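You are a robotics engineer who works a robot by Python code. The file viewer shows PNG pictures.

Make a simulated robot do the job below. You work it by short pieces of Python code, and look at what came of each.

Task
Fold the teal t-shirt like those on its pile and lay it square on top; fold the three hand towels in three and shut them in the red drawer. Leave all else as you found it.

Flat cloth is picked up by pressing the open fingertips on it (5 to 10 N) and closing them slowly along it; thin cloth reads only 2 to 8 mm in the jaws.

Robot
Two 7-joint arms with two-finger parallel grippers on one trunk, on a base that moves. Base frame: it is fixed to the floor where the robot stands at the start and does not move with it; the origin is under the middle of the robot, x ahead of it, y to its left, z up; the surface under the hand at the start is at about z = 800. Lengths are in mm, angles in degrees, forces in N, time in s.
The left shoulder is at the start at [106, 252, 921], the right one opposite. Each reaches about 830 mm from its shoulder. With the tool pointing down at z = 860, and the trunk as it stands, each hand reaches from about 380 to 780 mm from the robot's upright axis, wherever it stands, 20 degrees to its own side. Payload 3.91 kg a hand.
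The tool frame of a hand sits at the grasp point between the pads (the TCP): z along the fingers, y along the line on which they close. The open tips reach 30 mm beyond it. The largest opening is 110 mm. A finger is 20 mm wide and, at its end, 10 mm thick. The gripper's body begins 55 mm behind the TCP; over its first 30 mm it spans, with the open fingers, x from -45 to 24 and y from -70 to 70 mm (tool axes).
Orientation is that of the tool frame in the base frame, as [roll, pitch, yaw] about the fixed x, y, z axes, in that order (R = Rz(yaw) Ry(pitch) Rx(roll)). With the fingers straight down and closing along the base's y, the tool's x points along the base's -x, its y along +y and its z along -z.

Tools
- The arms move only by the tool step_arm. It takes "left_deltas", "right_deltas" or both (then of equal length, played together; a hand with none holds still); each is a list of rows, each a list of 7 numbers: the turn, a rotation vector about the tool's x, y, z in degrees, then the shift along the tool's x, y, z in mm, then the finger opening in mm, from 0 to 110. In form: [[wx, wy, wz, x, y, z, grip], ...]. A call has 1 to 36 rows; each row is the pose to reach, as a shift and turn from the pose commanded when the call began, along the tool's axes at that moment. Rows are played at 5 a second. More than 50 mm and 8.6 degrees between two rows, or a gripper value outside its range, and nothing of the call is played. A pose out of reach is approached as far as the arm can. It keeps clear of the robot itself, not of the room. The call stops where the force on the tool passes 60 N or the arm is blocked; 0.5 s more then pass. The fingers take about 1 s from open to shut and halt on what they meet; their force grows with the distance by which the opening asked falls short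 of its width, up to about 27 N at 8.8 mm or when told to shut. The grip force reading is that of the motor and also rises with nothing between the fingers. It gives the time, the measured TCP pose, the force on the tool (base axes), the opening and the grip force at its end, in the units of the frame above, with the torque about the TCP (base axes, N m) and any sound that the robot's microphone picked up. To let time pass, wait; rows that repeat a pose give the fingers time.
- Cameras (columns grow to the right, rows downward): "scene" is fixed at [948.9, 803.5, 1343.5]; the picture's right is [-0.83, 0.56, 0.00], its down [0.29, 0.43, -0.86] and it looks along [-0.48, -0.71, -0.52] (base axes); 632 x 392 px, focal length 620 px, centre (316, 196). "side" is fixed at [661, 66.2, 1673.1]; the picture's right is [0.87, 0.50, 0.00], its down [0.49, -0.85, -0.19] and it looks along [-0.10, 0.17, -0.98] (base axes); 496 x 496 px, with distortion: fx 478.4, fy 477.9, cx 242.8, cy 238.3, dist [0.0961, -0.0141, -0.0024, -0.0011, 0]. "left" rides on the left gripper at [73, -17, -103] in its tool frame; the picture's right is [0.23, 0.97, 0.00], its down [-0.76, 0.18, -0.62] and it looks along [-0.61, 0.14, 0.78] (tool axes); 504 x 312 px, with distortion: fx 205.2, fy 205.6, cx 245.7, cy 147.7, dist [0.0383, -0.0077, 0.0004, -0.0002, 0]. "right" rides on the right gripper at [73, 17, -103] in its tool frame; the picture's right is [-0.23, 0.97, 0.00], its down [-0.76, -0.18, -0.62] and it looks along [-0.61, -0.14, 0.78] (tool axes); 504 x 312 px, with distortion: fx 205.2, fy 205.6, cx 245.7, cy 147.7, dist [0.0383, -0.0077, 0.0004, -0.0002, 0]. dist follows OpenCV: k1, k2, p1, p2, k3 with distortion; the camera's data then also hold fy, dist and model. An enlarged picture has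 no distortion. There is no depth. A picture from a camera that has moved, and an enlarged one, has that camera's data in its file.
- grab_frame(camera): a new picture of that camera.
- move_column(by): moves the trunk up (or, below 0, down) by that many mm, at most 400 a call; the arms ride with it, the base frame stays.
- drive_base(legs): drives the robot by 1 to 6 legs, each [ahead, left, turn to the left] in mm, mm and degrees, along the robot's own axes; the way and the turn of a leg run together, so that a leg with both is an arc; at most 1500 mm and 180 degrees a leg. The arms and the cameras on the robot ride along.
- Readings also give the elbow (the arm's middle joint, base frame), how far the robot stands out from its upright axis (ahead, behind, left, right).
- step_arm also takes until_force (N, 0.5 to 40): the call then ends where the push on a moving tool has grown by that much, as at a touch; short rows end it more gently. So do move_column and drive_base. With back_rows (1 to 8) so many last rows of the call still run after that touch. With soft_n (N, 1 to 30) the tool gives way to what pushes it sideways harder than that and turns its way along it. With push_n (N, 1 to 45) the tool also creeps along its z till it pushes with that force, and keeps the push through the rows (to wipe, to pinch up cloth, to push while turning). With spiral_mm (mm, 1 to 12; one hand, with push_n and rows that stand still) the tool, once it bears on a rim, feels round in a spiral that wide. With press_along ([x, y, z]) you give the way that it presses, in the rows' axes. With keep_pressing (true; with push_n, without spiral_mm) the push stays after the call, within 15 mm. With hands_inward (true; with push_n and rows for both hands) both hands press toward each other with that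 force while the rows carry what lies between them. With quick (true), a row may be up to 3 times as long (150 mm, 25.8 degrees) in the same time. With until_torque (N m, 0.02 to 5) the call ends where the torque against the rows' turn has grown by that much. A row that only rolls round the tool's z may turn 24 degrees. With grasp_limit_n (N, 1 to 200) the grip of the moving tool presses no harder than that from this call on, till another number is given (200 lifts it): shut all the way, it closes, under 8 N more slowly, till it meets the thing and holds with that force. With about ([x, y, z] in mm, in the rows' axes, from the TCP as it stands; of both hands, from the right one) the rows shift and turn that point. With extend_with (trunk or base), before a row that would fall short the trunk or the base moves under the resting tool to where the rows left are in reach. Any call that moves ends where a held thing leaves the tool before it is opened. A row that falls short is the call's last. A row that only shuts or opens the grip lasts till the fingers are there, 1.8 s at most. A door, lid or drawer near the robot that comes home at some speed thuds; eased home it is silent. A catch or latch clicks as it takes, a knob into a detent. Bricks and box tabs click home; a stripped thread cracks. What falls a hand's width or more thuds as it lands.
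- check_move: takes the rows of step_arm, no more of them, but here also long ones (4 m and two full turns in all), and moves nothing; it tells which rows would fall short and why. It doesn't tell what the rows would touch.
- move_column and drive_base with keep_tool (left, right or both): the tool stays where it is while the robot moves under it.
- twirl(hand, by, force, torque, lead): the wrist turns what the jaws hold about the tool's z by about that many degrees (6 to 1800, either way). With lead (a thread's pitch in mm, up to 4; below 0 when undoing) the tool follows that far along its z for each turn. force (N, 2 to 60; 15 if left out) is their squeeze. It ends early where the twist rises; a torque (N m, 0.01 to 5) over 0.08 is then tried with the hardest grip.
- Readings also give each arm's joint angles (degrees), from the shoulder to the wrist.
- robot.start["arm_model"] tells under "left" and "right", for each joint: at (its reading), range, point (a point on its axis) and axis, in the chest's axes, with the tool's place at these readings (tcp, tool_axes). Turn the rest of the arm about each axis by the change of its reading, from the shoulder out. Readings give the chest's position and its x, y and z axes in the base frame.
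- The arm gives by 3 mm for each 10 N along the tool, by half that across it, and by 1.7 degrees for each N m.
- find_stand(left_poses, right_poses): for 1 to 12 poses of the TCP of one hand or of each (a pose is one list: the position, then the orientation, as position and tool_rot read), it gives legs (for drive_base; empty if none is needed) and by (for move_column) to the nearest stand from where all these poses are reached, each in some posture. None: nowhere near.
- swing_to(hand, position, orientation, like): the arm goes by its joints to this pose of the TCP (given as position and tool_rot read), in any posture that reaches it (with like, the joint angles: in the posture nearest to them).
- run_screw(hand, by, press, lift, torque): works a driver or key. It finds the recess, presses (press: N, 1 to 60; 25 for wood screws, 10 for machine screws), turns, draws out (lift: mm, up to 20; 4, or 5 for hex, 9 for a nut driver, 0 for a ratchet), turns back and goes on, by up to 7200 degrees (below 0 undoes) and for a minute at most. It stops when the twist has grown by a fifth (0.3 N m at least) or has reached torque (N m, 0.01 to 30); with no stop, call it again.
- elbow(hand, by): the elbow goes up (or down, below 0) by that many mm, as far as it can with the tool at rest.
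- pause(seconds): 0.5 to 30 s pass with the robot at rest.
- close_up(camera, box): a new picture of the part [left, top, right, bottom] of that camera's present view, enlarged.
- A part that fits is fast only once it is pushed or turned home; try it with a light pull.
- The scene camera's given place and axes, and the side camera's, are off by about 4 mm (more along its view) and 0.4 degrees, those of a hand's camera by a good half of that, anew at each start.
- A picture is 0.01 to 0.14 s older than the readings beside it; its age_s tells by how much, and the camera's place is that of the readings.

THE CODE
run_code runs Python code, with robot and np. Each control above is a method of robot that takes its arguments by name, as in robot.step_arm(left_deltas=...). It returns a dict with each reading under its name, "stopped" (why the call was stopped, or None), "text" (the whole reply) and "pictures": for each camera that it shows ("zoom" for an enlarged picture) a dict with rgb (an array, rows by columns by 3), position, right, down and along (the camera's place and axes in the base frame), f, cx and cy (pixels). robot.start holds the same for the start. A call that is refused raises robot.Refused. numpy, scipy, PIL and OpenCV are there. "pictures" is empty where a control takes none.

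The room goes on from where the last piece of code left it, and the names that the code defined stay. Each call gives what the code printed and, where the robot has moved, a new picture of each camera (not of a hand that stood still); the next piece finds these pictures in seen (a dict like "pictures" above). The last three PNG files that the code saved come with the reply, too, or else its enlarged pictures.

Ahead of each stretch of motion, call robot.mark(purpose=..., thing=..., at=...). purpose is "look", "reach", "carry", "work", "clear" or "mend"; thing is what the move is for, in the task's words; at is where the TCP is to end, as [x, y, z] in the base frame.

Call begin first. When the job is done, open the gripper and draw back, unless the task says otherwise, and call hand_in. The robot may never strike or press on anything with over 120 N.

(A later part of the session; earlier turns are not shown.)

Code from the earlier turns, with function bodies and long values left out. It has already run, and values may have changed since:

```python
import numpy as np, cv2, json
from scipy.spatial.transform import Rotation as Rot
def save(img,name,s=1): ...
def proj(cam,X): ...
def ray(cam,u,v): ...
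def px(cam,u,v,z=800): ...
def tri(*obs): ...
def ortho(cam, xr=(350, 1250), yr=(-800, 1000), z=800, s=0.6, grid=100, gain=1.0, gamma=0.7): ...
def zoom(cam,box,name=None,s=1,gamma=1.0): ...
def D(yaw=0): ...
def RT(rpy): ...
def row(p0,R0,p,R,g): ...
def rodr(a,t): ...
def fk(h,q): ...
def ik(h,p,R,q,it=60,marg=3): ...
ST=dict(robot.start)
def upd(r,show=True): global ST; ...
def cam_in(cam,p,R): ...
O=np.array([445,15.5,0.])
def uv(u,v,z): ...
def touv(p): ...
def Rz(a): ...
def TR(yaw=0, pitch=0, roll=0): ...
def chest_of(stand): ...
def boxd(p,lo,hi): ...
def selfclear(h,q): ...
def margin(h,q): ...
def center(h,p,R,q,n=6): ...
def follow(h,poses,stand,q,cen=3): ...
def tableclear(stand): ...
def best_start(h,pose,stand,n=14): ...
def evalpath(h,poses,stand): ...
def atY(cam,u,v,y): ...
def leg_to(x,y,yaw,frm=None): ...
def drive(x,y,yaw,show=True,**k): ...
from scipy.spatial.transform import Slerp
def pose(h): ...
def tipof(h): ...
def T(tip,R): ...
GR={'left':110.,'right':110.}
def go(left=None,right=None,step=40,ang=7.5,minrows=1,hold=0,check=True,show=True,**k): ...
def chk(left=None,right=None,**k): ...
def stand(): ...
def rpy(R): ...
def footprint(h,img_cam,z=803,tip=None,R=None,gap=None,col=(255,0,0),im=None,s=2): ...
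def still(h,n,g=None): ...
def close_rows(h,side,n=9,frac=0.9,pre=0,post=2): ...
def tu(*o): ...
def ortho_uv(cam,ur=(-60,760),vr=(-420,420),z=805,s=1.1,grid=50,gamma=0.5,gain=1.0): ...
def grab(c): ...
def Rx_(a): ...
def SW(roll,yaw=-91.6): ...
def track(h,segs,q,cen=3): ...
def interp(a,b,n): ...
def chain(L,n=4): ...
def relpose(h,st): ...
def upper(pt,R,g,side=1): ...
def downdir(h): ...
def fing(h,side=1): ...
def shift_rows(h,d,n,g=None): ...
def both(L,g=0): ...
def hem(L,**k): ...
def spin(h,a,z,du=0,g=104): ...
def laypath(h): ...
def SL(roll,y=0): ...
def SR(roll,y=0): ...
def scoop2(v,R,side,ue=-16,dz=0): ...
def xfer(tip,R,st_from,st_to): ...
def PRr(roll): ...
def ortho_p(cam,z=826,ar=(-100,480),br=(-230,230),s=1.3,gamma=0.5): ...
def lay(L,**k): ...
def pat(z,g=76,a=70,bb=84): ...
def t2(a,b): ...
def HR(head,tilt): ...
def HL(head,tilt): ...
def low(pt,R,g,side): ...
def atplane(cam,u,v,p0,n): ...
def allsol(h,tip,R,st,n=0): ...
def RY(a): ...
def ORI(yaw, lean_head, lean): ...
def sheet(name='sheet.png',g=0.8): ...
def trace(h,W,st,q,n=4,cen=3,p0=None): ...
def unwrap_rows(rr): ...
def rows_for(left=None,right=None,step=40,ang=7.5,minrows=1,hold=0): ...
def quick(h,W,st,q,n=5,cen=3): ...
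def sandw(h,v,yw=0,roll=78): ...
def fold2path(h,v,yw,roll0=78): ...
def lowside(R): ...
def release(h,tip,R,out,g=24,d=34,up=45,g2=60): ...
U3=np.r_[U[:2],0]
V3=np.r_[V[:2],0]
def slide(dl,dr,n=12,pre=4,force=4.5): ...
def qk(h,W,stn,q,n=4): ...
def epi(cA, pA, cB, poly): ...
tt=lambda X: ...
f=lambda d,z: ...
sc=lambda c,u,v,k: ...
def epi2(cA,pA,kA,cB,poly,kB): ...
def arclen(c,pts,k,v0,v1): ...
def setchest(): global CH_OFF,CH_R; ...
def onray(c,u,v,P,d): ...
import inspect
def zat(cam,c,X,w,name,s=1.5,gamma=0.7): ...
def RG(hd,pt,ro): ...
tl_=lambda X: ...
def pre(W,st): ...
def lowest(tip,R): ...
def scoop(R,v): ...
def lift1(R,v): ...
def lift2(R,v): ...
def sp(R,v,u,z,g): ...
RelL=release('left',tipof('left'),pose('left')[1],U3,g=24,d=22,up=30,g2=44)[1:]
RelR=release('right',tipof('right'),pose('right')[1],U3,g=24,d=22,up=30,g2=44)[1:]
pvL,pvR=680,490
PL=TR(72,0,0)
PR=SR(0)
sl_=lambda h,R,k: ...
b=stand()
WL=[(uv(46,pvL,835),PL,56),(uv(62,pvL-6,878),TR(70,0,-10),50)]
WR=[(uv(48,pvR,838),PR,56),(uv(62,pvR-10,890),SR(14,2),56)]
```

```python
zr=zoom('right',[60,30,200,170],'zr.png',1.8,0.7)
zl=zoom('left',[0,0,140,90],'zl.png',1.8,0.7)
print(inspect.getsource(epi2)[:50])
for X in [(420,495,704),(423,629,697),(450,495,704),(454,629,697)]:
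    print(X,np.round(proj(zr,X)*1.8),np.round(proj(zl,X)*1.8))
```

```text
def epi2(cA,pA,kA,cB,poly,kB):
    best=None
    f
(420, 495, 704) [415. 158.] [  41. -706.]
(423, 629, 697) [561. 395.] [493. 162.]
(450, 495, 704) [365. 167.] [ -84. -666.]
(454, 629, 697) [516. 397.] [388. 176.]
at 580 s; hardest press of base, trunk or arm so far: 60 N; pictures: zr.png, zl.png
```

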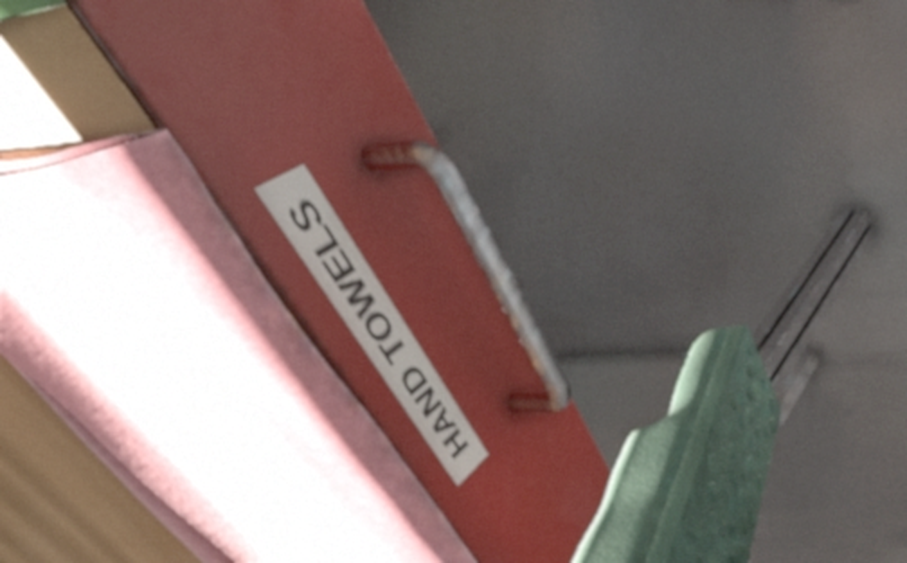

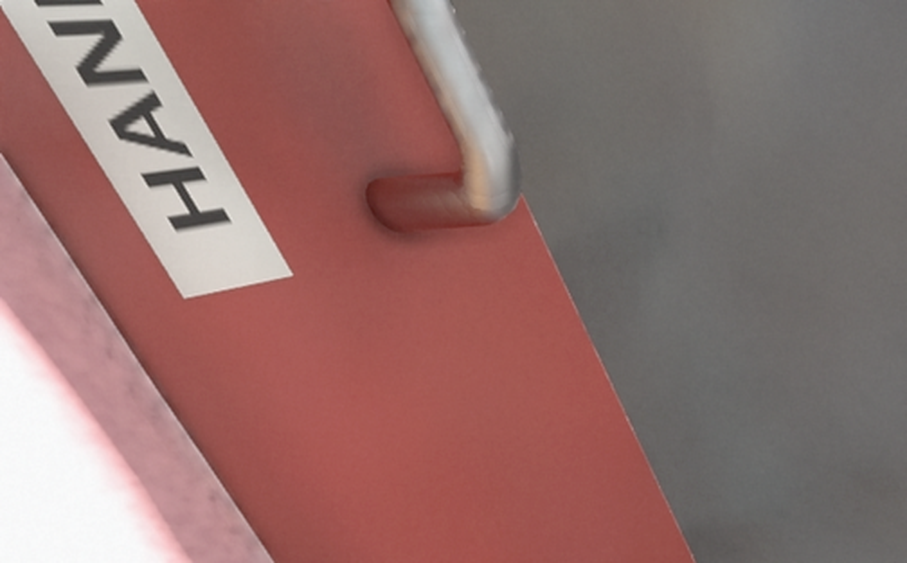

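```python
for n_,a,b in [('foot L',(515,404),(385,204)),('bend L',(561,398),(497,190)),('label',(459,486),(185,298)),('label2',(488,456),(293,275))]:
    X,e=tri(sc(zr,*a,1.8),sc(zl,*b,1.8)); print(n_,X,touv(X),e)
for a in [(370,157),(515,404)]:
    X=atplane(zr,a[0]/1.8,a[1]/1.8,uv(-8,0,800),U3); print('foot',X,touv(X))
ql=ST['left_joint angles']; qr=ST['right_joint angles']
RH=TR(78.4,0,-66)
HB=uv(-40,548,699)       # bar centre
def onbar(R,d): return HB+R.apply([0,0,1])*d
WL=[(np.array([260,630,800.]),TR(74,0,-40),46),(onbar(RH,-55),RH,42)]
WR=[(uv(-150,490,900),SR(45,6),56),(uv(-110,495,885),SR(62,10),56)]
pull=[(onbar(RH,13),RH,0)]+[(onbar(RH,13)-U3*d,RH,0) for d in (100,200,260,320)]
trace('left',WL+pull,stand(),ql,n=2); trace('right',WR,stand(),qr,n=2)
chk(left=WL+pull,right=WR,step=48)
```

```text
foot L [459.8 634.6 695.8] [ -2.5 619.3] [0.4, 0.4]
bend L [430.2 634.8 691.8] [-32.1 618.6] [0.4, 0.4]
label [460.3 645.  754.2] [ -2.3 629.7] [0.3, 0.3]
label2 [459.6 644.9 729.4] [ -3.  629.6] [0.4, 0.4]
foot [450. 493. 698.] [ -8.3 477.5]
foot [454. 632. 700.] [ -8.2 616.5]
   0 [114, 58, -90, 139, 77, -85, 154] clr 105 elb [  47. 1006. 1098.]
   2 [79, 48, -76, 129, 24, -76, 156] clr 159 elb [ 39. 966. 964.]
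   4 [51, 24, -54, 96, -23, -48, 154] clr 181 elb [-23. 852. 830.]
   6 [52, 11, -41, 77, -24, -34, 143] clr 159 elb [-13. 783. 818.]
   8 [34, 12, -37, 98, -30, -39, 138] clr 115 elb [-107.  797.  789.]
   10 [17, 12, -35, 112, -39, -39, 136] clr 60 elb [-206.  801.  787.]
   12 [5, 11, -34, 118, -46, -36, 137] clr 25 elb [-270.  796.  801.]
   14 [-7, 9, -32, 122, -56, -30, 139] clr -24 elb [-335.  786.  830.]
  err 0 marg 5 clear -24
   0 [119, 12, -93, 121, 76, -92, 17] clr 83 elb [ 151.  194. 1115.]
   2 [121, 11, -102, 108, 43, -82, 9] clr 148 elb [ 151.  196. 1120.]
   4 [113, 12, -106, 106, 16, -79, 11] clr 173 elb [ 147.  188. 1073.]
  err 0 marg 23 clear 83
22 every row is in reach
at 580 s; hardest press of base, trunk or arm so far: 60 N; pictures: scene, side
```

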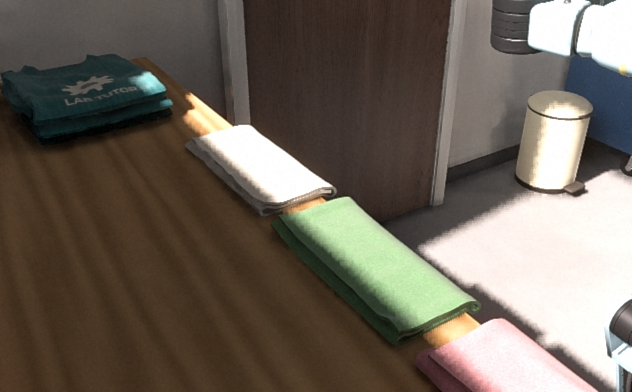

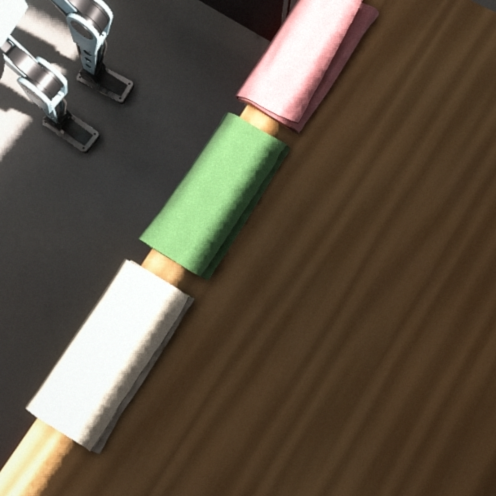

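```python
HB=uv(-37,548,697)
WL=[(np.array([260,630,800.]),TR(74,0,-40),46),(onbar(RH,-45),RH,40)]
WR=[(uv(-190,488,900),SR(42,6),56),(uv(-110,490,885),SR(62,10),56)]
robot.mark(purpose='reach',thing='red drawer',at=[float(x) for x in T(onbar(RH,13),RH)])
go(left=WL,right=WR,step=36)
cl=grab('left'); cr=grab('right')
zl=zoom('left',[130,0,370,190],'zl.png',1.8,0.7)
print(np.round(proj(zl,HB)*1.8),np.round(proj(zl,uv(-37,481,697))*1.8),np.round(proj(zl,uv(-37,616,697))*1.8))
```

```text
t 582.0 stopped: None
  left [356.0, 578.8, 727.1] [-114.2, 0.0, -101.5] F [0.6, 0.5, -1.0] gap 39.6 gf 0.0 q [57, 25, -61, 93, -23, -48, 162] elb [2.0, 857.2, 846.9]
  right [322.4, 504.5, 899.2] [-118.0, 0.1, -81.5] F [-0.4, -0.2, -0.3] gap 56.1 gf 0.1 q [114, 13, -107, 106, 16, -79, 12] elb [148.4, 184.9, 1079.1]
  base [-240.7, 497.0, -1.8] chest [-189.7, 493.7, 1124.2] bow 28.7 travel [-379.0, 135.0]
[442. 259.] [484. -13.] [412. 451.]
at 582 s; hardest press of base, trunk or arm so far: 60 N; pictures: scene, right, left, side, zl.png
```

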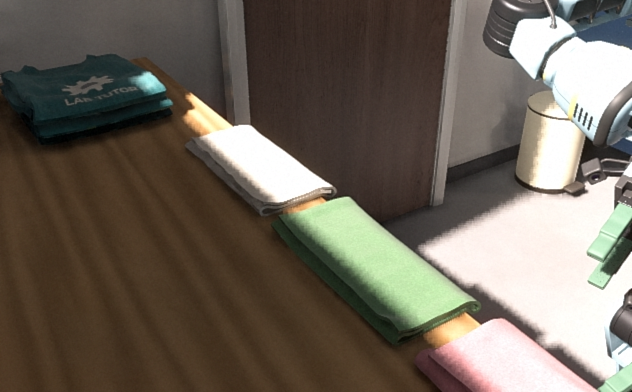

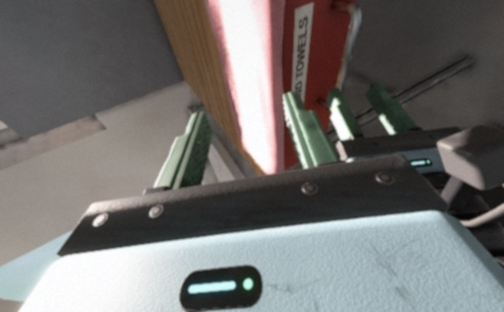

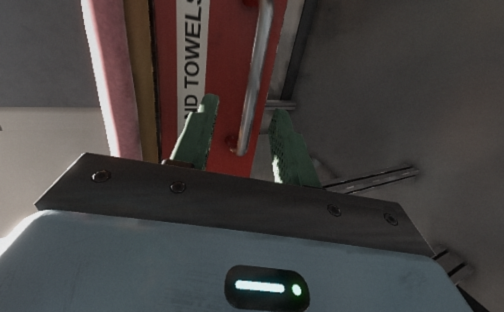

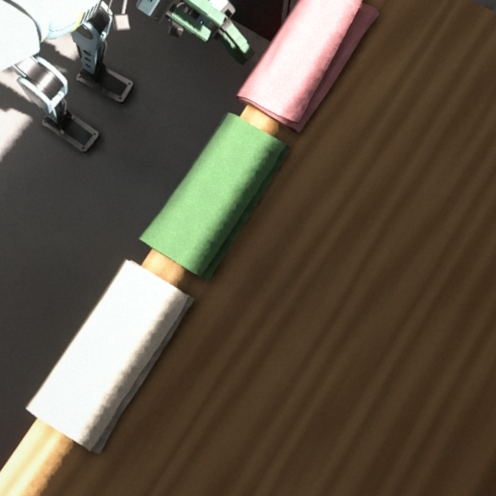

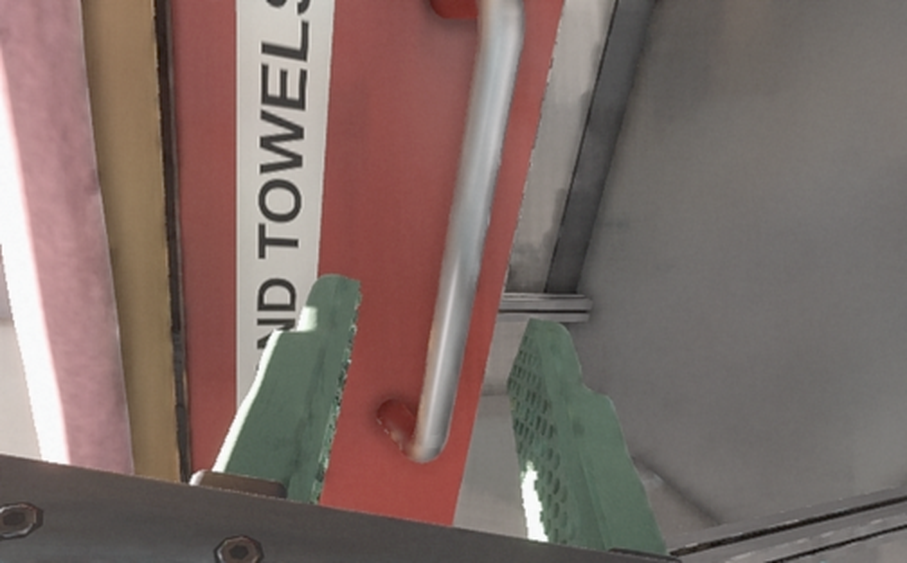

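```python
HB=uv(-35,548,693.5)
go(left=[(onbar(RH,12),RH,36)],step=18,show=False)
print(ST['left_wrist_force'])
r=robot.step_arm(left_deltas=[[0,0,0,0,0,0,g] for g in (28,20,12,4,0,0,0)]); GR['left']=0; upd(r)
```

```text
[0.3, 0.5, -1.1]
t 585.3 stopped: None
  left [407.3, 567.4, 695.2] [-114.6, -0.7, -101.3] F [-3.8, -0.2, -5.9] gap 12.9 gf 27.2 q [54, 12, -47, 75, -25, -34, 150] elb [-0.9, 790.9, 825.9]
  right [322.8, 504.4, 898.8] [-118.1, 0.1, -81.6] F [-0.3, 0.0, -0.3] gap 56.1 gf 0.0 q [114, 13, -107, 107, 16, -79, 12] elb [148.4, 184.9, 1079.1]
  base [-240.7, 497.0, -1.8] chest [-188.9, 493.5, 1123.9] bow 28.7 travel [-379.0, 135.0]
at 585 s; hardest press of base, trunk or arm so far: 60 N; pictures: scene, left, side
```

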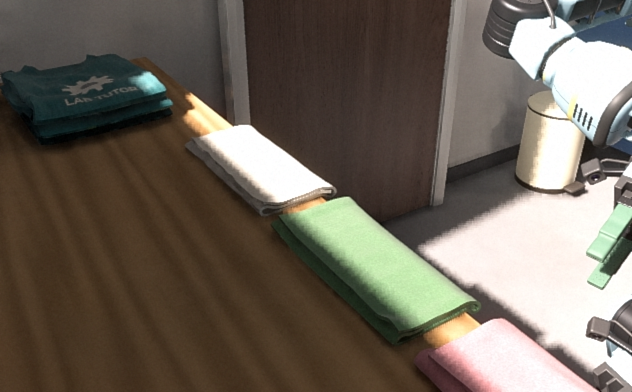

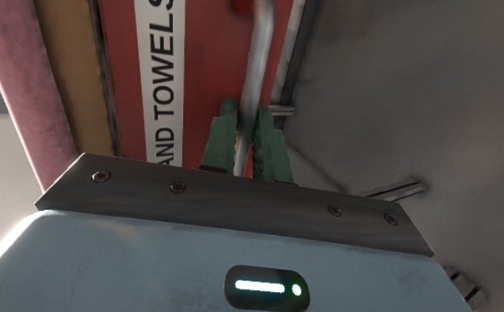

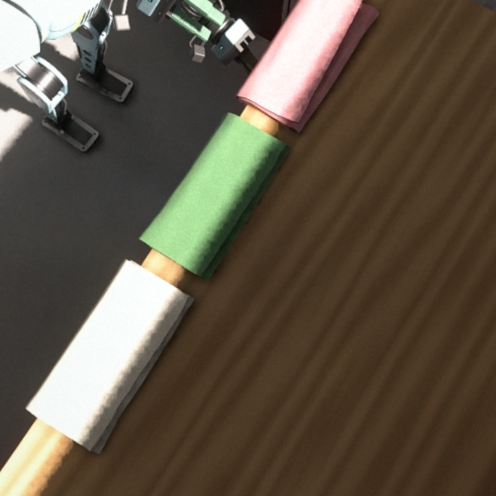

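```python
p_start=tipof('left')
R_=pose('left')[1]; dd=R_.inv().apply(-U3)
rows=[[0,0,0]+[float(x) for x in dd*s]+[0] for s in np.linspace(10,310,31)]
print(robot.check_move(left_deltas=rows)['text'])
robot.mark(purpose='work',thing='red drawer',at=[float(x) for x in pose('left')[0]-U3*310])
r=upd(robot.step_arm(left_deltas=rows,until_force=22,soft_n=8))
print(r['text'][:900])
print(tipof('left')-p_start)
```

```text
every row is in reach
t 598.2 stopped: None
  left [103.0, 577.1, 695.8] [-113.7, -3.3, -100.3] F [1.8, -1.4, 7.8] gap 11.7 gf 25.9 q [3, 17, -40, 118, -58, -38, 155] elb [-283.1, 828.9, 814.0]
  right [322.2, 504.2, 899.1] [-118.1, 0.1, -81.6] F [-0.1, -0.2, -0.4] gap 56.1 gf 0.0 q [114, 13, -107, 107, 16, -79, 12] elb [148.4, 184.9, 1079.1]
  base [-240.7, 497.0, -1.8] chest [-189.7, 493.3, 1124.2] bow 28.7 travel [-379.0, 135.0]
time_s: 598.2
left_position: [103.0, 577.1, 695.8]
left_tool_rot: [-113.7, -3.3, -100.3]
left_wrist_force: [1.8, -1.4, 7.8]
left_moment: [-0.21, -0.23, -0.02]
left_finger_gap: 11.7
left_grip_force: 25.9
left_joint angles: [2.6, 17.3, -39.9, 118.4, -57.7, -38.3, 154.7]
left_elbow: [-283.1, 828.9, 814.0]
right_position: [322.2, 504.2, 899.1]
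right_tool_rot: [-118.1, 0.1, -81.6]
right_wrist_force: [-0.1, -0.2, -0.4]
right_moment: [0.07, -0.1, -0.06]
right_finger_gap: 56.1
right_grip_force: 0.0
right_joint angles: [114.1, 12.9, -107.3, 106.6, 16.4, -78.6, 12.5]
right_elbow: [148.4, 184.9, 1079.1]
left joints allow a turn about the tool's z of: [360.0, -30.0]
trunk travel left (down, up): [-379.0, 135.0]
robot x, y, heading: [-240.7, 497.0, -1.8]
stands out: [610.0, 300.0, 410.0, 360.0]
chest position: [-189.7, 493.3, 1124.2]
chest axes: [[0.8771, -0.0271, -0.4796], [0.0309, 0.9995, 0.0001], 
[-304.1    9.6    1.1]
at 598 s; hardest press of base, trunk or arm so far: 60 N; pictures: scene, left, side
```

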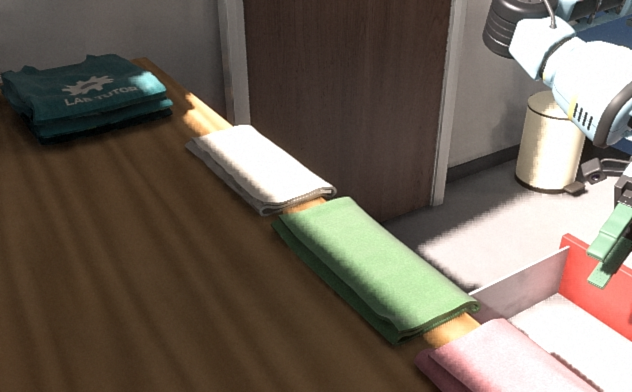

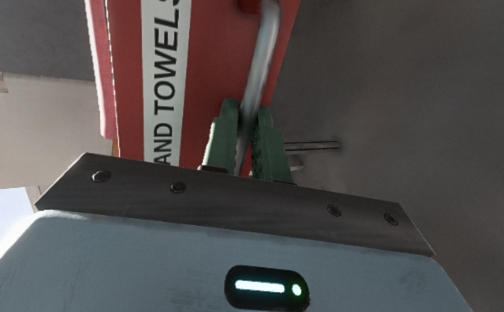

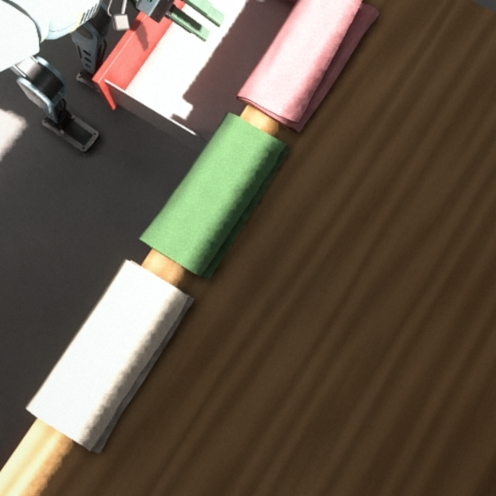

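```python
cr=grab('right'); cs=grab('side'); cc=grab('scene')
zs=zoom('side',[80,0,260,180],'zs.png',1.8,1.0)
zc=zoom('scene',[440,215,632,392],'zc.png',1.5,1.3)
save(255*(cr['rgb']/255.)**0.9,'r.png',2)
```

```text
at 598 s; hardest press of base, trunk or arm so far: 60 N; pictures: zs.png, zc.png, r.png
```

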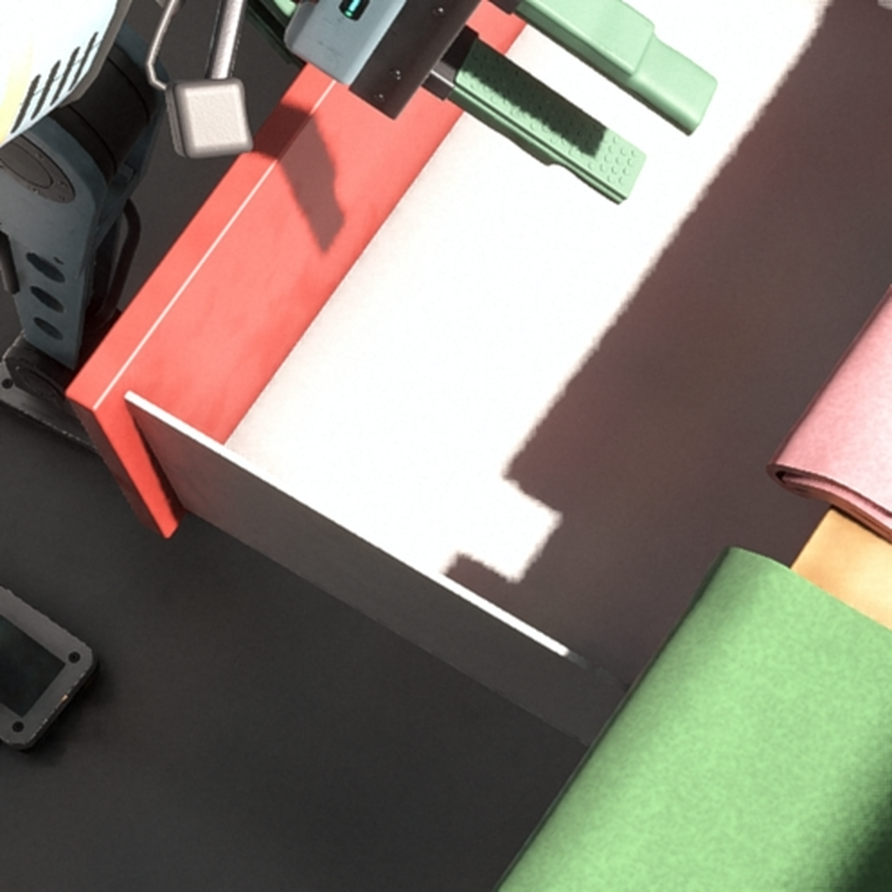

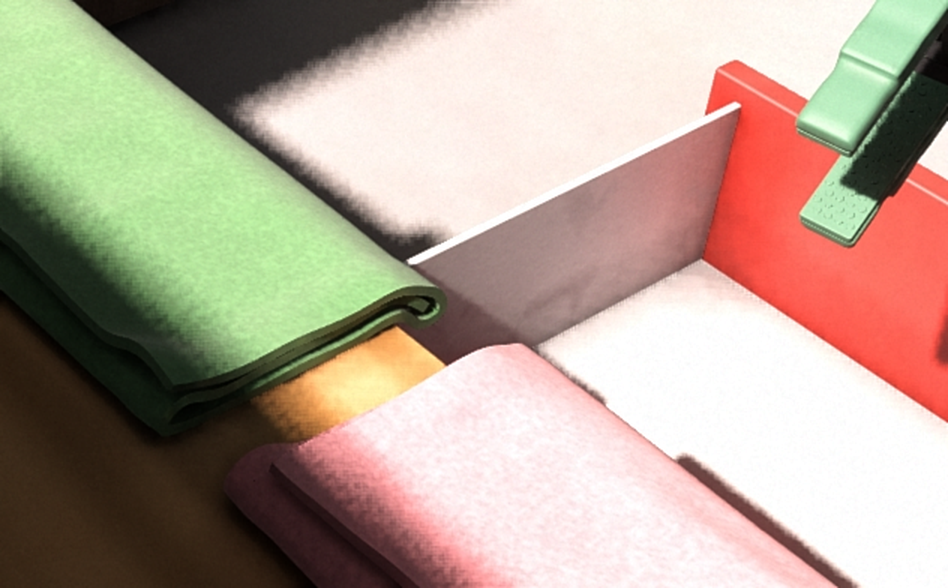

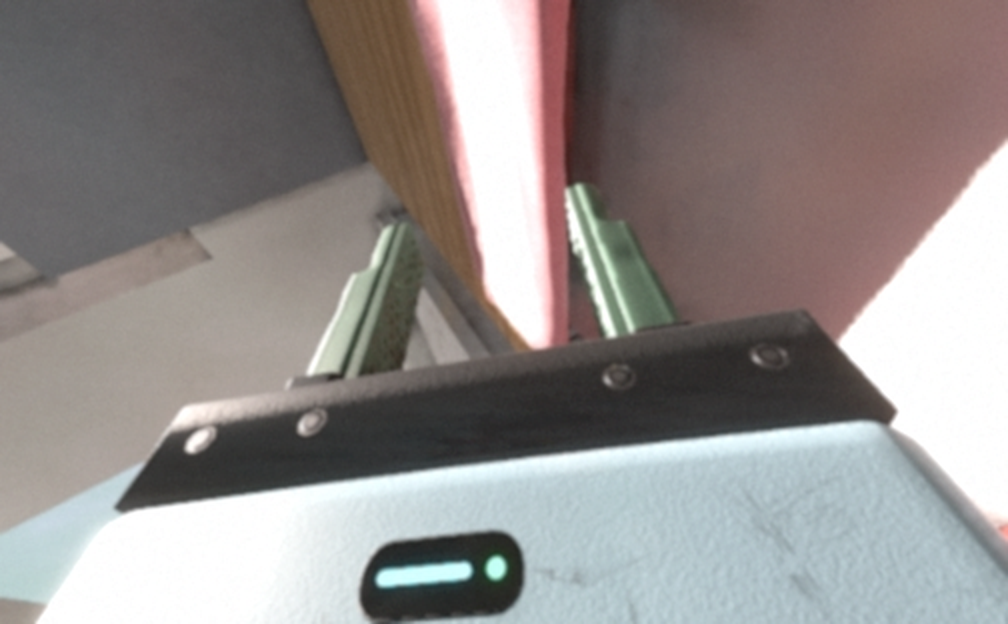

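```python
for n_,a,b in [('wall top front',(128,395),(737,104)),('front top outer',(67,393),(737,61)),('front top inner',(96,411),(718,72))]:
    X,e=tri(sc(zs,*a,1.8),sc(zc,*b,1.5)); print(n_,X,touv(X),e)
X,e=tri(sc(zs,128,395,1.8),sc(zc,737,104,1.5)); uf=touv(X)[0]
for c,k,a in [(zc,1.5,(702,260)),(zc,1.5,(945,420)),(zs,1.8,(225,442)),(zs,1.8,(525,25)),(zs,1.8,(185,512))]:
    Y=atplane(c,a[0]/k,a[1]/k,uv(uf,0,800),U3); print('floor',Y,touv(Y))
for a in [(567,652),(300,492)]:
    Y=px(zs,a[0]/1.8,a[1]/1.8,X[2]); print('wall',Y,touv(Y))
print(touv(tipof('left')))
```

```text
wall top front [164.6 365.2 762.4] [-290.1  341.7] [0.5, 0.5]
front top outer [147.9 350.3 772.3] [-306.3  326.4] [0.5, 0.5]
front top inner [161.7 350.  771.1] [-292.5  326.5] [0.6, 0.6]
floor [165. 368. 668.] [-289.7  344.5]
floor [168. 503. 670.] [-290.5  479.6]
floor [165. 398. 670.] [-290.6  374.5]
floor [172. 647. 670.] [-290.5  623.6]
floor [164. 362. 662.] [-290.6  338.5]
wall [380.2 358.9 762.4] [-74.4 341.5]
wall [249.6 363.9 762.4] [-205.1  342.8]
[-330.5  547. ]
at 598 s; hardest press of base, trunk or arm so far: 60 N; pictures: none, as the robot has not moved
```

```python
p1=tipof('left')
R_=pose('left')[1]; dd=R_.inv().apply(-U3)
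rows=[[0,0,0]+[float(x) for x in dd*s]+[0] for s in np.linspace(5,50,10)]
c=robot.check_move(left_deltas=rows)['text']; print(c)
if 'every row' in c:
    robot.mark(purpose='work',thing='red drawer',at=[float(x) for x in pose('left')[0]-U3*50])
    r=upd(robot.step_arm(left_deltas=rows,until_force=12,soft_n=8))
    print(tipof('left')-p1,touv(tipof('left')))
```

```text
every row is in reach
t 600.7 stopped: None
  left [53.7, 578.4, 696.3] [-114.5, -3.3, -100.0] F [3.2, 0.3, 3.4] gap 11.7 gf 26.8 q [-4, 19, -42, 121, -67, -39, 160] elb [-317.9, 839.0, 833.0]
  right [322.3, 504.3, 899.1] [-118.1, 0.1, -81.6] F [-0.2, -0.3, -0.5] gap 56.1 gf 0.2 q [114, 13, -107, 107, 16, -79, 12] elb [148.4, 184.9, 1079.1]
  base [-240.7, 496.9, -1.8] chest [-189.4, 493.4, 1123.8] bow 28.7 travel [-379.0, 135.0]
[-49.4   1.5   0.1] [-379.9  547.1]
at 601 s; hardest press of base, trunk or arm so far: 60 N; pictures: scene, left, side
```

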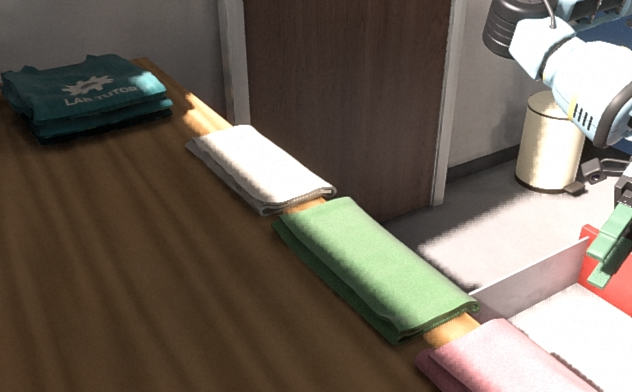

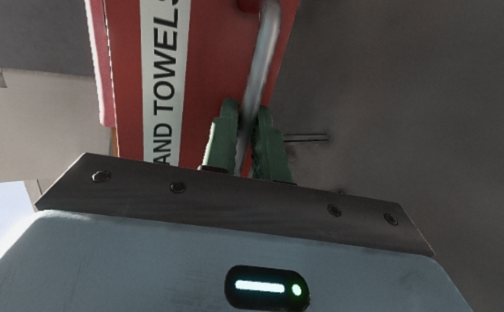

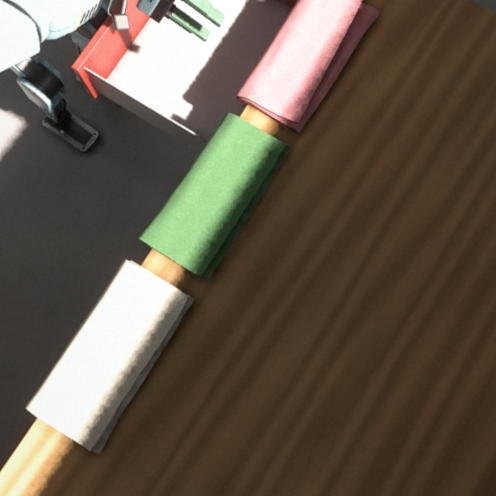

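```python
ql=ST['left_joint angles']; qr=ST['right_joint angles']
def LF(ro,y=10): return TR(88.4-y,0,-ro)
t_=tipof('left'); R_=pose('left')[1]; z_=R_.apply([0,0,1])
gL,gR=671,501
SWL,SWR=LF(70),SR(70,10)
WL=[(t_-z_*26,R_,38),(uv(-402,585,785),LF(78,16),40),(uv(-365,625,850),LF(78,16),46),(uv(-235,660,868),LF(74,12),56),sp(SWL,gL,-80,778,62)]
WR=[(tipof('right'),pose('right')[1],56)]*3+[(uv(-106,492,872),SR(64,10),58),sp(SWR,gR,-80,781,62)]
trace('left',WL,stand(),ql,n=2); trace('right',WR,stand(),qr,n=2)
chk(left=WL,right=WR,step=30)
def clear_drawer(tip,R,g,uf=-340):
    # least height of gripper parts over the drawer front's top edge / walls
    P=np.array([[x,y,z] for x in (-45,24) for y in np.linspace(-70,70,15) for z in np.linspace(-85,-160,9)]+[[x,y,z] for x in (-45,45) for y in (-48,48) for z in np.linspace(-160,-300,8)]+[[x,s*(g/2+12),z] for x in (-10,10) for s in (-1,1) for z in np.linspace(0,-85,10)]+[[x,y,z] for x in (52,100) for y in (-40,40) for z in (-115,-160)])
    Q=R.apply(P)+tip; uu=(Q-O)@U3; vv=(Q-O)@V3; zz=Q[:,2]
    def box(lo,hi):
        A=np.c_[uu,vv,zz]; d=np.maximum(np.maximum(np.array(lo)-A,A-np.array(hi)),0); return round(float(np.linalg.norm(d,axis=1).min()))
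    return dict(front=box([uf-16,326,655],[uf,770,772]),rwall=box([uf,340,660],[100,344,762]),lwall=box([uf,752,660],[100,756,762]),floor=box([uf,340,660],[100,756,670]),table=box([-9,-800,776],[700,840,800]))
for a,b in zip(WL[:-1],WL[1:]):
    for k in (0.5,1):
        t=a[0]*(1-k)+b[0]*k; R=Slerp([0,1],Rot.concatenate([a[1],b[1]]))(k); print(touv(t),round(t[2]),clear_drawer(t,R,b[2]))
```

```text
0 [-10, 12, -35, 121, -66, -31, 154] clr -17 elb [-348.  805.  842.]
   2 [-19, 6, -29, 124, -68, -22, 149] clr -34 elb [-391.  774.  871.]
   4 [-27, 9, -20, 137, -64, -5, 143] clr -20 elb [-421.  794.  906.]
   5 [-22, 18, -22, 141, -59, -15, 144] clr 7 elb [-391.  847.  891.]
  err 13 marg 3 clear -44
   0 [112, 14, -105, 107, 15, -79, 10] clr 175 elb [ 145.  181. 1067.]
   2 [108, 14, -101, 107, 13, -80, 6] clr 180 elb [ 141.  177. 1048.]
   4 [105, 15, -98, 107, 12, -81, 3] clr 183 elb [ 137.  175. 1033.]
   6 [103, 15, -95, 107, 10, -81, 0] clr 185 elb [ 133.  173. 1020.]
   8 [99, 15, -94, 105, 5, -80, -1] clr 191 elb [126. 176. 999.]
   10 [90, 11, -95, 90, -11, -70, 3] clr 198 elb [108. 198. 951.]
  err 0 marg 34 clear 175
18 left hand would fall short: row 6, 7, 8, 9, 10, 11, 12 (row 6: joint 4 at its end (1 is at the shoulder); short by 4.0 mm and 0.0 degrees; another posture of the arm reaches the last pose; with extend_with the robot looks for a place from which the rows are in reach)
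[-402.6  568.1] 740 {'front': 35, 'rwall': 220, 'lwall': 176, 'floor': 81, 'table': 382}
[-402.  585.] 785 {'front': 50, 'rwall': 243, 'lwall': 168, 'floor': 106, 'table': 384}
[-383.5  605. ] 818 {'front': 34, 'rwall': 260, 'lwall': 145, 'floor': 123, 'table': 368}
[-365.  625.] 850 {'front': 46, 'rwall': 281, 'lwall': 126, 'floor': 149, 'table': 356}
[-300.   642.5] 859 {'front': 49, 'rwall': 267, 'lwall': 79, 'floor': 149, 'table': 296}
[-235.  660.] 868 {'front': 52, 'rwall': 265, 'lwall': 68, 'floor': 154, 'table': 237}
[-152.3  664.6] 838 {'front': 50, 'rwall': 256, 'lwall': 42, 'floor': 127, 'table': 150}
[-69.6 669.2] 807 {'front': 76, 'rwall': 252, 'lwall': 22, 'floor': 97, 'table': 65}
at 601 s; hardest press of base, trunk or arm so far: 60 N; pictures: scene, side
```

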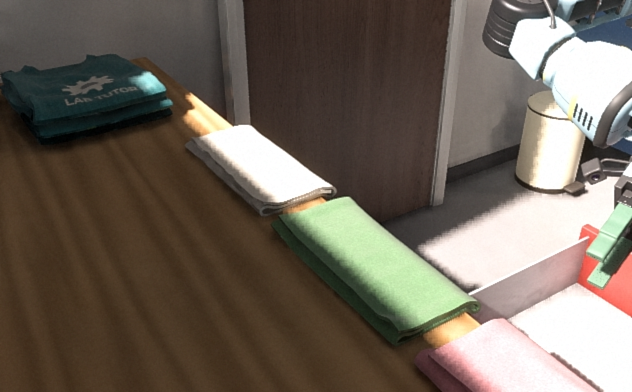

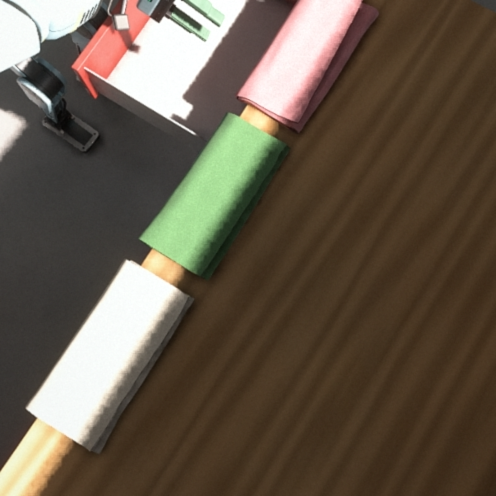

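```python
WL=[(t_-z_*26,R_,38),(uv(-402,562,780),LF(86,12),34),(uv(-372,575,850),LF(94,14),34),(uv(-300,600,862),LF(92,14),40),(uv(-190,645,862),LF(80,12),54),sp(SWL,gL,-80,778,62)]
WR=[(tipof('right'),pose('right')[1],56)]*4+[(uv(-106,492,872),SR(64,10),58),sp(SWR,gR,-80,781,62)]
trace('left',WL,stand(),ql,n=2)
chk(left=WL,right=WR,step=30)
for a,b in zip(WL[:-1],WL[1:]):
    for k in (0.33,0.66,1):
        t=a[0]*(1-k)+b[0]*k; R=Slerp([0,1],Rot.concatenate([a[1],b[1]]))(k); print(touv(t),round(t[2]),clear_drawer(t,R,b[2]))
```

```text
0 [-10, 12, -35, 121, -66, -31, 154] clr -17 elb [-348.  805.  842.]
   2 [-19, 6, -29, 124, -68, -22, 149] clr -34 elb [-391.  774.  871.]
   4 [-11, 30, -43, 132, -86, -41, 169] clr -6 elb [-331.  902.  870.]
  err 54 marg 3 clear -45
18 left hand would fall short: row 3, 4, 5, 6, 7 (row 3: the arm would meet the robot's body; short by 23.0 mm and 6.0 degrees; another posture of the arm reaches the last pose; with extend_with the robot looks for a place from which the rows are in reach)
[-402.8  554.7] 723 {'front': 36, 'rwall': 208, 'lwall': 186, 'floor': 74, 'table': 384}
[-402.4  558.3] 751 {'front': 40, 'rwall': 213, 'lwall': 189, 'floor': 84, 'table': 386}
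[-402.  562.] 780 {'front': 46, 'rwall': 219, 'lwall': 188, 'floor': 102, 'table': 389}
[-392.1  566.3] 803 {'front': 35, 'rwall': 220, 'lwall': 176, 'floor': 116, 'table': 382}
[-382.2  570.6] 826 {'front': 34, 'rwall': 224, 'lwall': 164, 'floor': 133, 'table': 370}
[-372.  575.] 850 {'front': 50, 'rwall': 231, 'lwall': 151, 'floor': 144, 'table': 359}
[-348.2  583.2] 854 {'front': 49, 'rwall': 225, 'lwall': 131, 'floor': 133, 'table': 336}
[-324.5  591.5] 858 {'front': 39, 'rwall': 219, 'lwall': 113, 'floor': 126, 'table': 313}
[-300.  600.] 862 {'front': 22, 'rwall': 216, 'lwall': 97, 'floor': 123, 'table': 289}
[-263.7  614.8] 862 {'front': 23, 'rwall': 219, 'lwall': 78, 'floor': 125, 'table': 255}
[-227.4  629.7] 862 {'front': 31, 'rwall': 227, 'lwall': 66, 'floor': 131, 'table': 221}
[-190.  645.] 862 {'front': 44, 'rwall': 242, 'lwall': 63, 'floor': 138, 'table': 187}
[-150.3  653. ] 844 {'front': 44, 'rwall': 245, 'lwall': 49, 'floor': 125, 'table': 149}
[-110.5  660.9] 826 {'front': 64, 'rwall': 248, 'lwall': 35, 'floor': 113, 'table': 110}
[-69.6 669.2] 807 {'front': 76, 'rwall': 252, 'lwall': 22, 'floor': 97, 'table': 65}
at 601 s; hardest press of base, trunk or arm so far: 60 N; pictures: scene, side
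```

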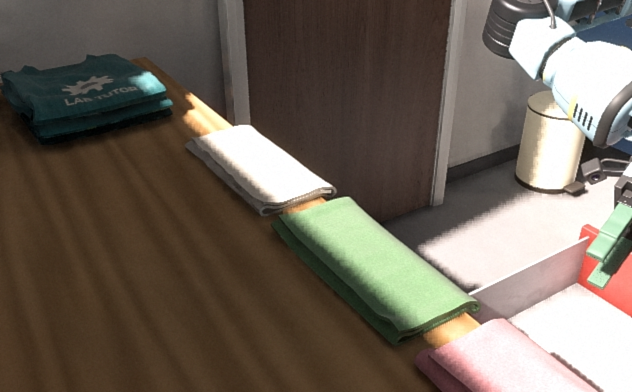

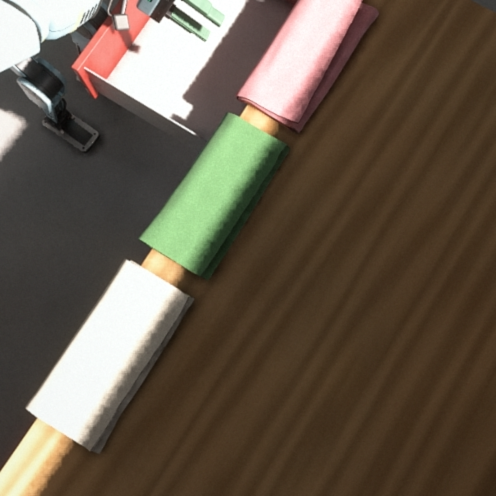

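```python
import itertools
best=None
for v1,v2,y1,ro1 in [(605,650,16,80),(620,665,20,78),(605,650,25,84)]:
    WL=[(t_-z_*24,R_,38),(uv(-400,v1,775),LF(ro1,y1),34),(uv(-366,v2,838),LF(93,y1),34),(uv(-298,668,858),LF(93,14),40),(uv(-190,670,858),LF(82,12),54),sp(SWL,gL,-80,778,62)]
    print(v1,v2,y1,quick('left',WL,stand(),ql)); chk(left=WL,right=WR,step=30)
    print([clear_drawer(a[0]*(1-k)+b[0]*k,Slerp([0,1],Rot.concatenate([a[1],b[1]]))(k),b[2])['front'] for a,b in zip(WL[:-1],WL[1:]) for k in (0.33,0.66,1)])
```

```text
605 650 16 (0, 7, -46, [38, 21, -19, 108, 2, -42, 111])
17 left hand would fall short: row 4, 5, 6, 7, 8 (row 4: the arm would meet the robot's body; short by 4.0 mm and 1.0 degrees; another posture of the arm reaches the last pose; with extend_with the robot looks for a place from which the rows are in reach)
[33, 35, 46, 33, 25, 37, 40, 33, 15, 17, 24, 36, 38, 62, 76]
620 665 20 (0, 7, -41, [38, 20, -18, 108, 2, -42, 111])
18 every row is in reach
[33, 34, 46, 33, 25, 37, 40, 31, 15, 17, 24, 36, 38, 62, 76]
605 650 25 (0, 7, -41, [38, 20, -18, 108, 3, -42, 111])
18 left hand would fall short: row 4, 5, 6, 7, 8 (row 4: the arm would meet the robot's body; short by 21.0 mm and 5.0 degrees; another posture of the arm reaches the last pose; with extend_with the robot looks for a place from which the rows are in reach)
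[33, 35, 43, 30, 23, 37, 40, 29, 15, 17, 24, 36, 38, 62, 76]
at 601 s; hardest press of base, trunk or arm so far: 60 N; pictures: scene, side
```

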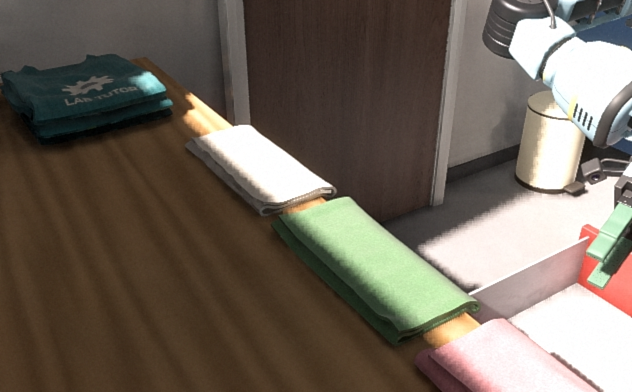

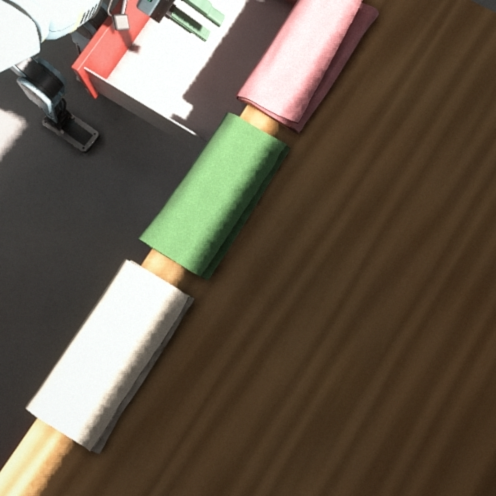

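```python
WL=[(t_-z_*27,R_,38),(uv(-402,622,777),LF(78,20),34),(uv(-366,666,840),LF(93,20),34),(uv(-298,668,860),LF(93,14),40),(uv(-190,670,860),LF(82,12),54),sp(SWL,gL,-80,778,62)]
chk(left=WL,right=WR,step=26)
robot.mark(purpose='clear',thing='red drawer',at=[float(x) for x in T(*WL[0][:2])])
r=robot.step_arm(left_deltas=[[0,0,0,0,0,0,g] for g in (22,32,38)]); GR['left']=38; upd(r,False)
robot.mark(purpose='reach',thing='pink hand towel',at=[float(x) for x in T(*WR[-1][:2])])
go(left=WL,right=WR,step=26)
zl=zoom('left',[110,0,400,190],'zl.png',1.8,0.9)
zr=zoom('right',[110,0,400,190],'zr.png',1.8,0.9)
```

```text
21 every row is in reach
t 607.9 stopped: None
  left [364.9, 691.2, 808.0] [-111.0, 0.4, -101.7] F [0.2, 0.6, -1.0] gap 62.8 gf 0.0 q [45, 34, -35, 107, -5, -42, 135] elb [-52.9, 912.9, 846.9]
  right [361.8, 516.1, 820.0] [-109.9, -0.1, -81.4] F [-0.2, -0.1, -0.6] gap 62.1 gf 0.1 q [104, 8, -113, 90, -2, -71, 20] elb [140.3, 214.9, 1019.1]
  base [-240.7, 497.0, -1.8] chest [-189.4, 493.4, 1123.2] bow 28.7 travel [-378.0, 136.0]
at 608 s; hardest press of base, trunk or arm so far: 60 N; pictures: scene, right, left, side, zl.png, zr.png
```

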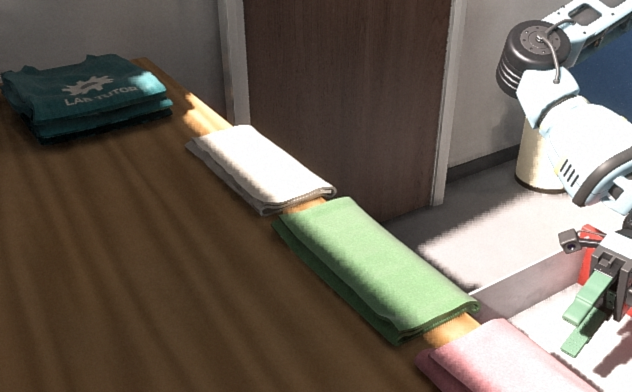

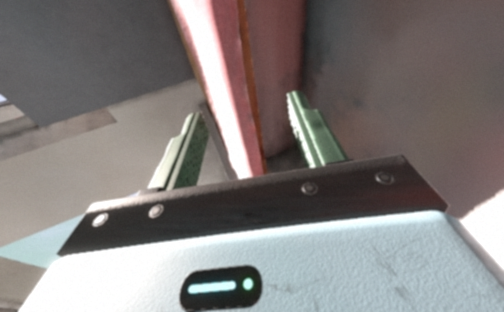

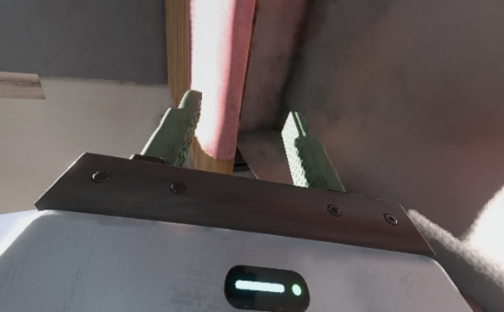

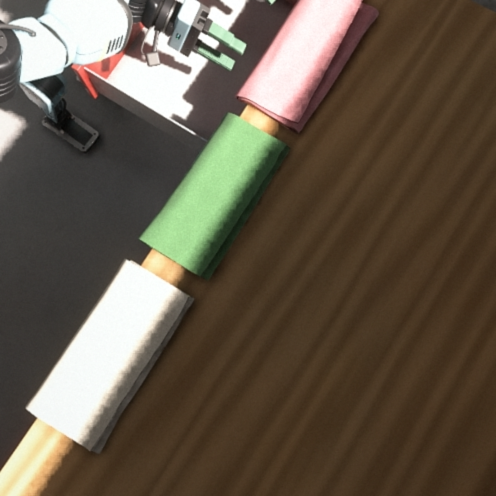

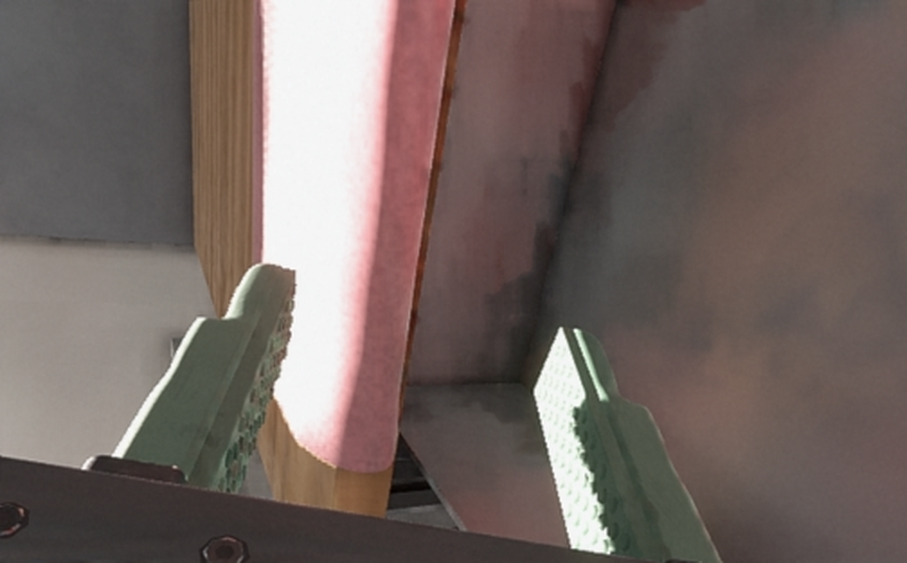

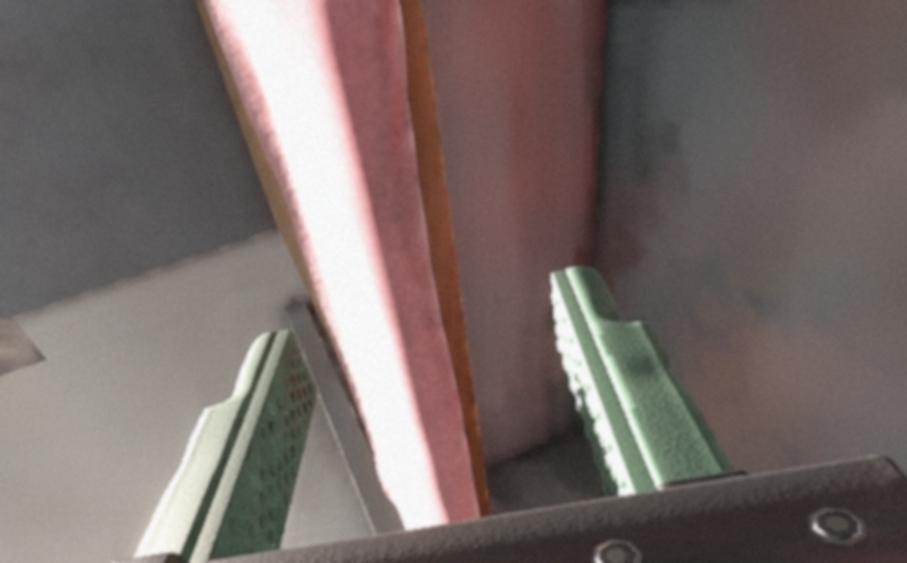

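```python
cs=grab('side'); zs=zoom('side',[215,0,335,120],'zs.png',1.6,1.0)
print([touv(px(cs,u,v,808)).tolist() for u,v in [(236.5,95),(262,55),(297,1)]])
for c,pts in ((zl,[(436,150),(418,290),(398,420)]),(zr,[(402,20),(420,220),(450,370)])):
    for a,b in pts:
        X=atplane(c,a/1.8,b/1.8,uv(-36,0,800),U3); print('under',touv(X),X[2])
for c,pts in ((zl,[(460,40),(432,230),(403,390)]),(zr,[(425,20),(455,250),(478,430)])):
    for a,b in pts:
        X=atplane(c,a/1.8,b/1.8,uv(-9,0,800),U3); print('table under',touv(X),X[2])
X=px(zl,530/1.8,385/1.8,670); print('back corner',touv(X))
print(touv(fing('left',lowside(SWL))),fing('left',lowside(SWL))[2],touv(fing('right',lowside(SWR))),fing('right',lowside(SWR))[2])
```

```text
[[-33.3, 436.1], [-34.5, 533.1], [-34.5, 667.2]]
under [-35.6 629.8] 787.0
under [-35.7 667.8] 786.0
under [-35.9 711.8] 786.0
under [-36.5 445.7] 792.0
under [-35.7 491.7] 796.0
under [-36.3 546.7] 796.0
table under [ -8.8 602.5] 773.0
table under [ -9.3 656.5] 772.0
table under [ -9.  714.5] 774.0
table under [ -8.7 454.4] 777.0
table under [ -8.6 521.5] 778.0
table under [ -9.1 612.5] 780.0
back corner [ 54.1 746.4]
[-82.4 670.5] 767.8862889798564 [-79.8 501.1] 780.6040981242844
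at 608 s; hardest press of base, trunk or arm so far: 60 N; pictures: zs.png
```

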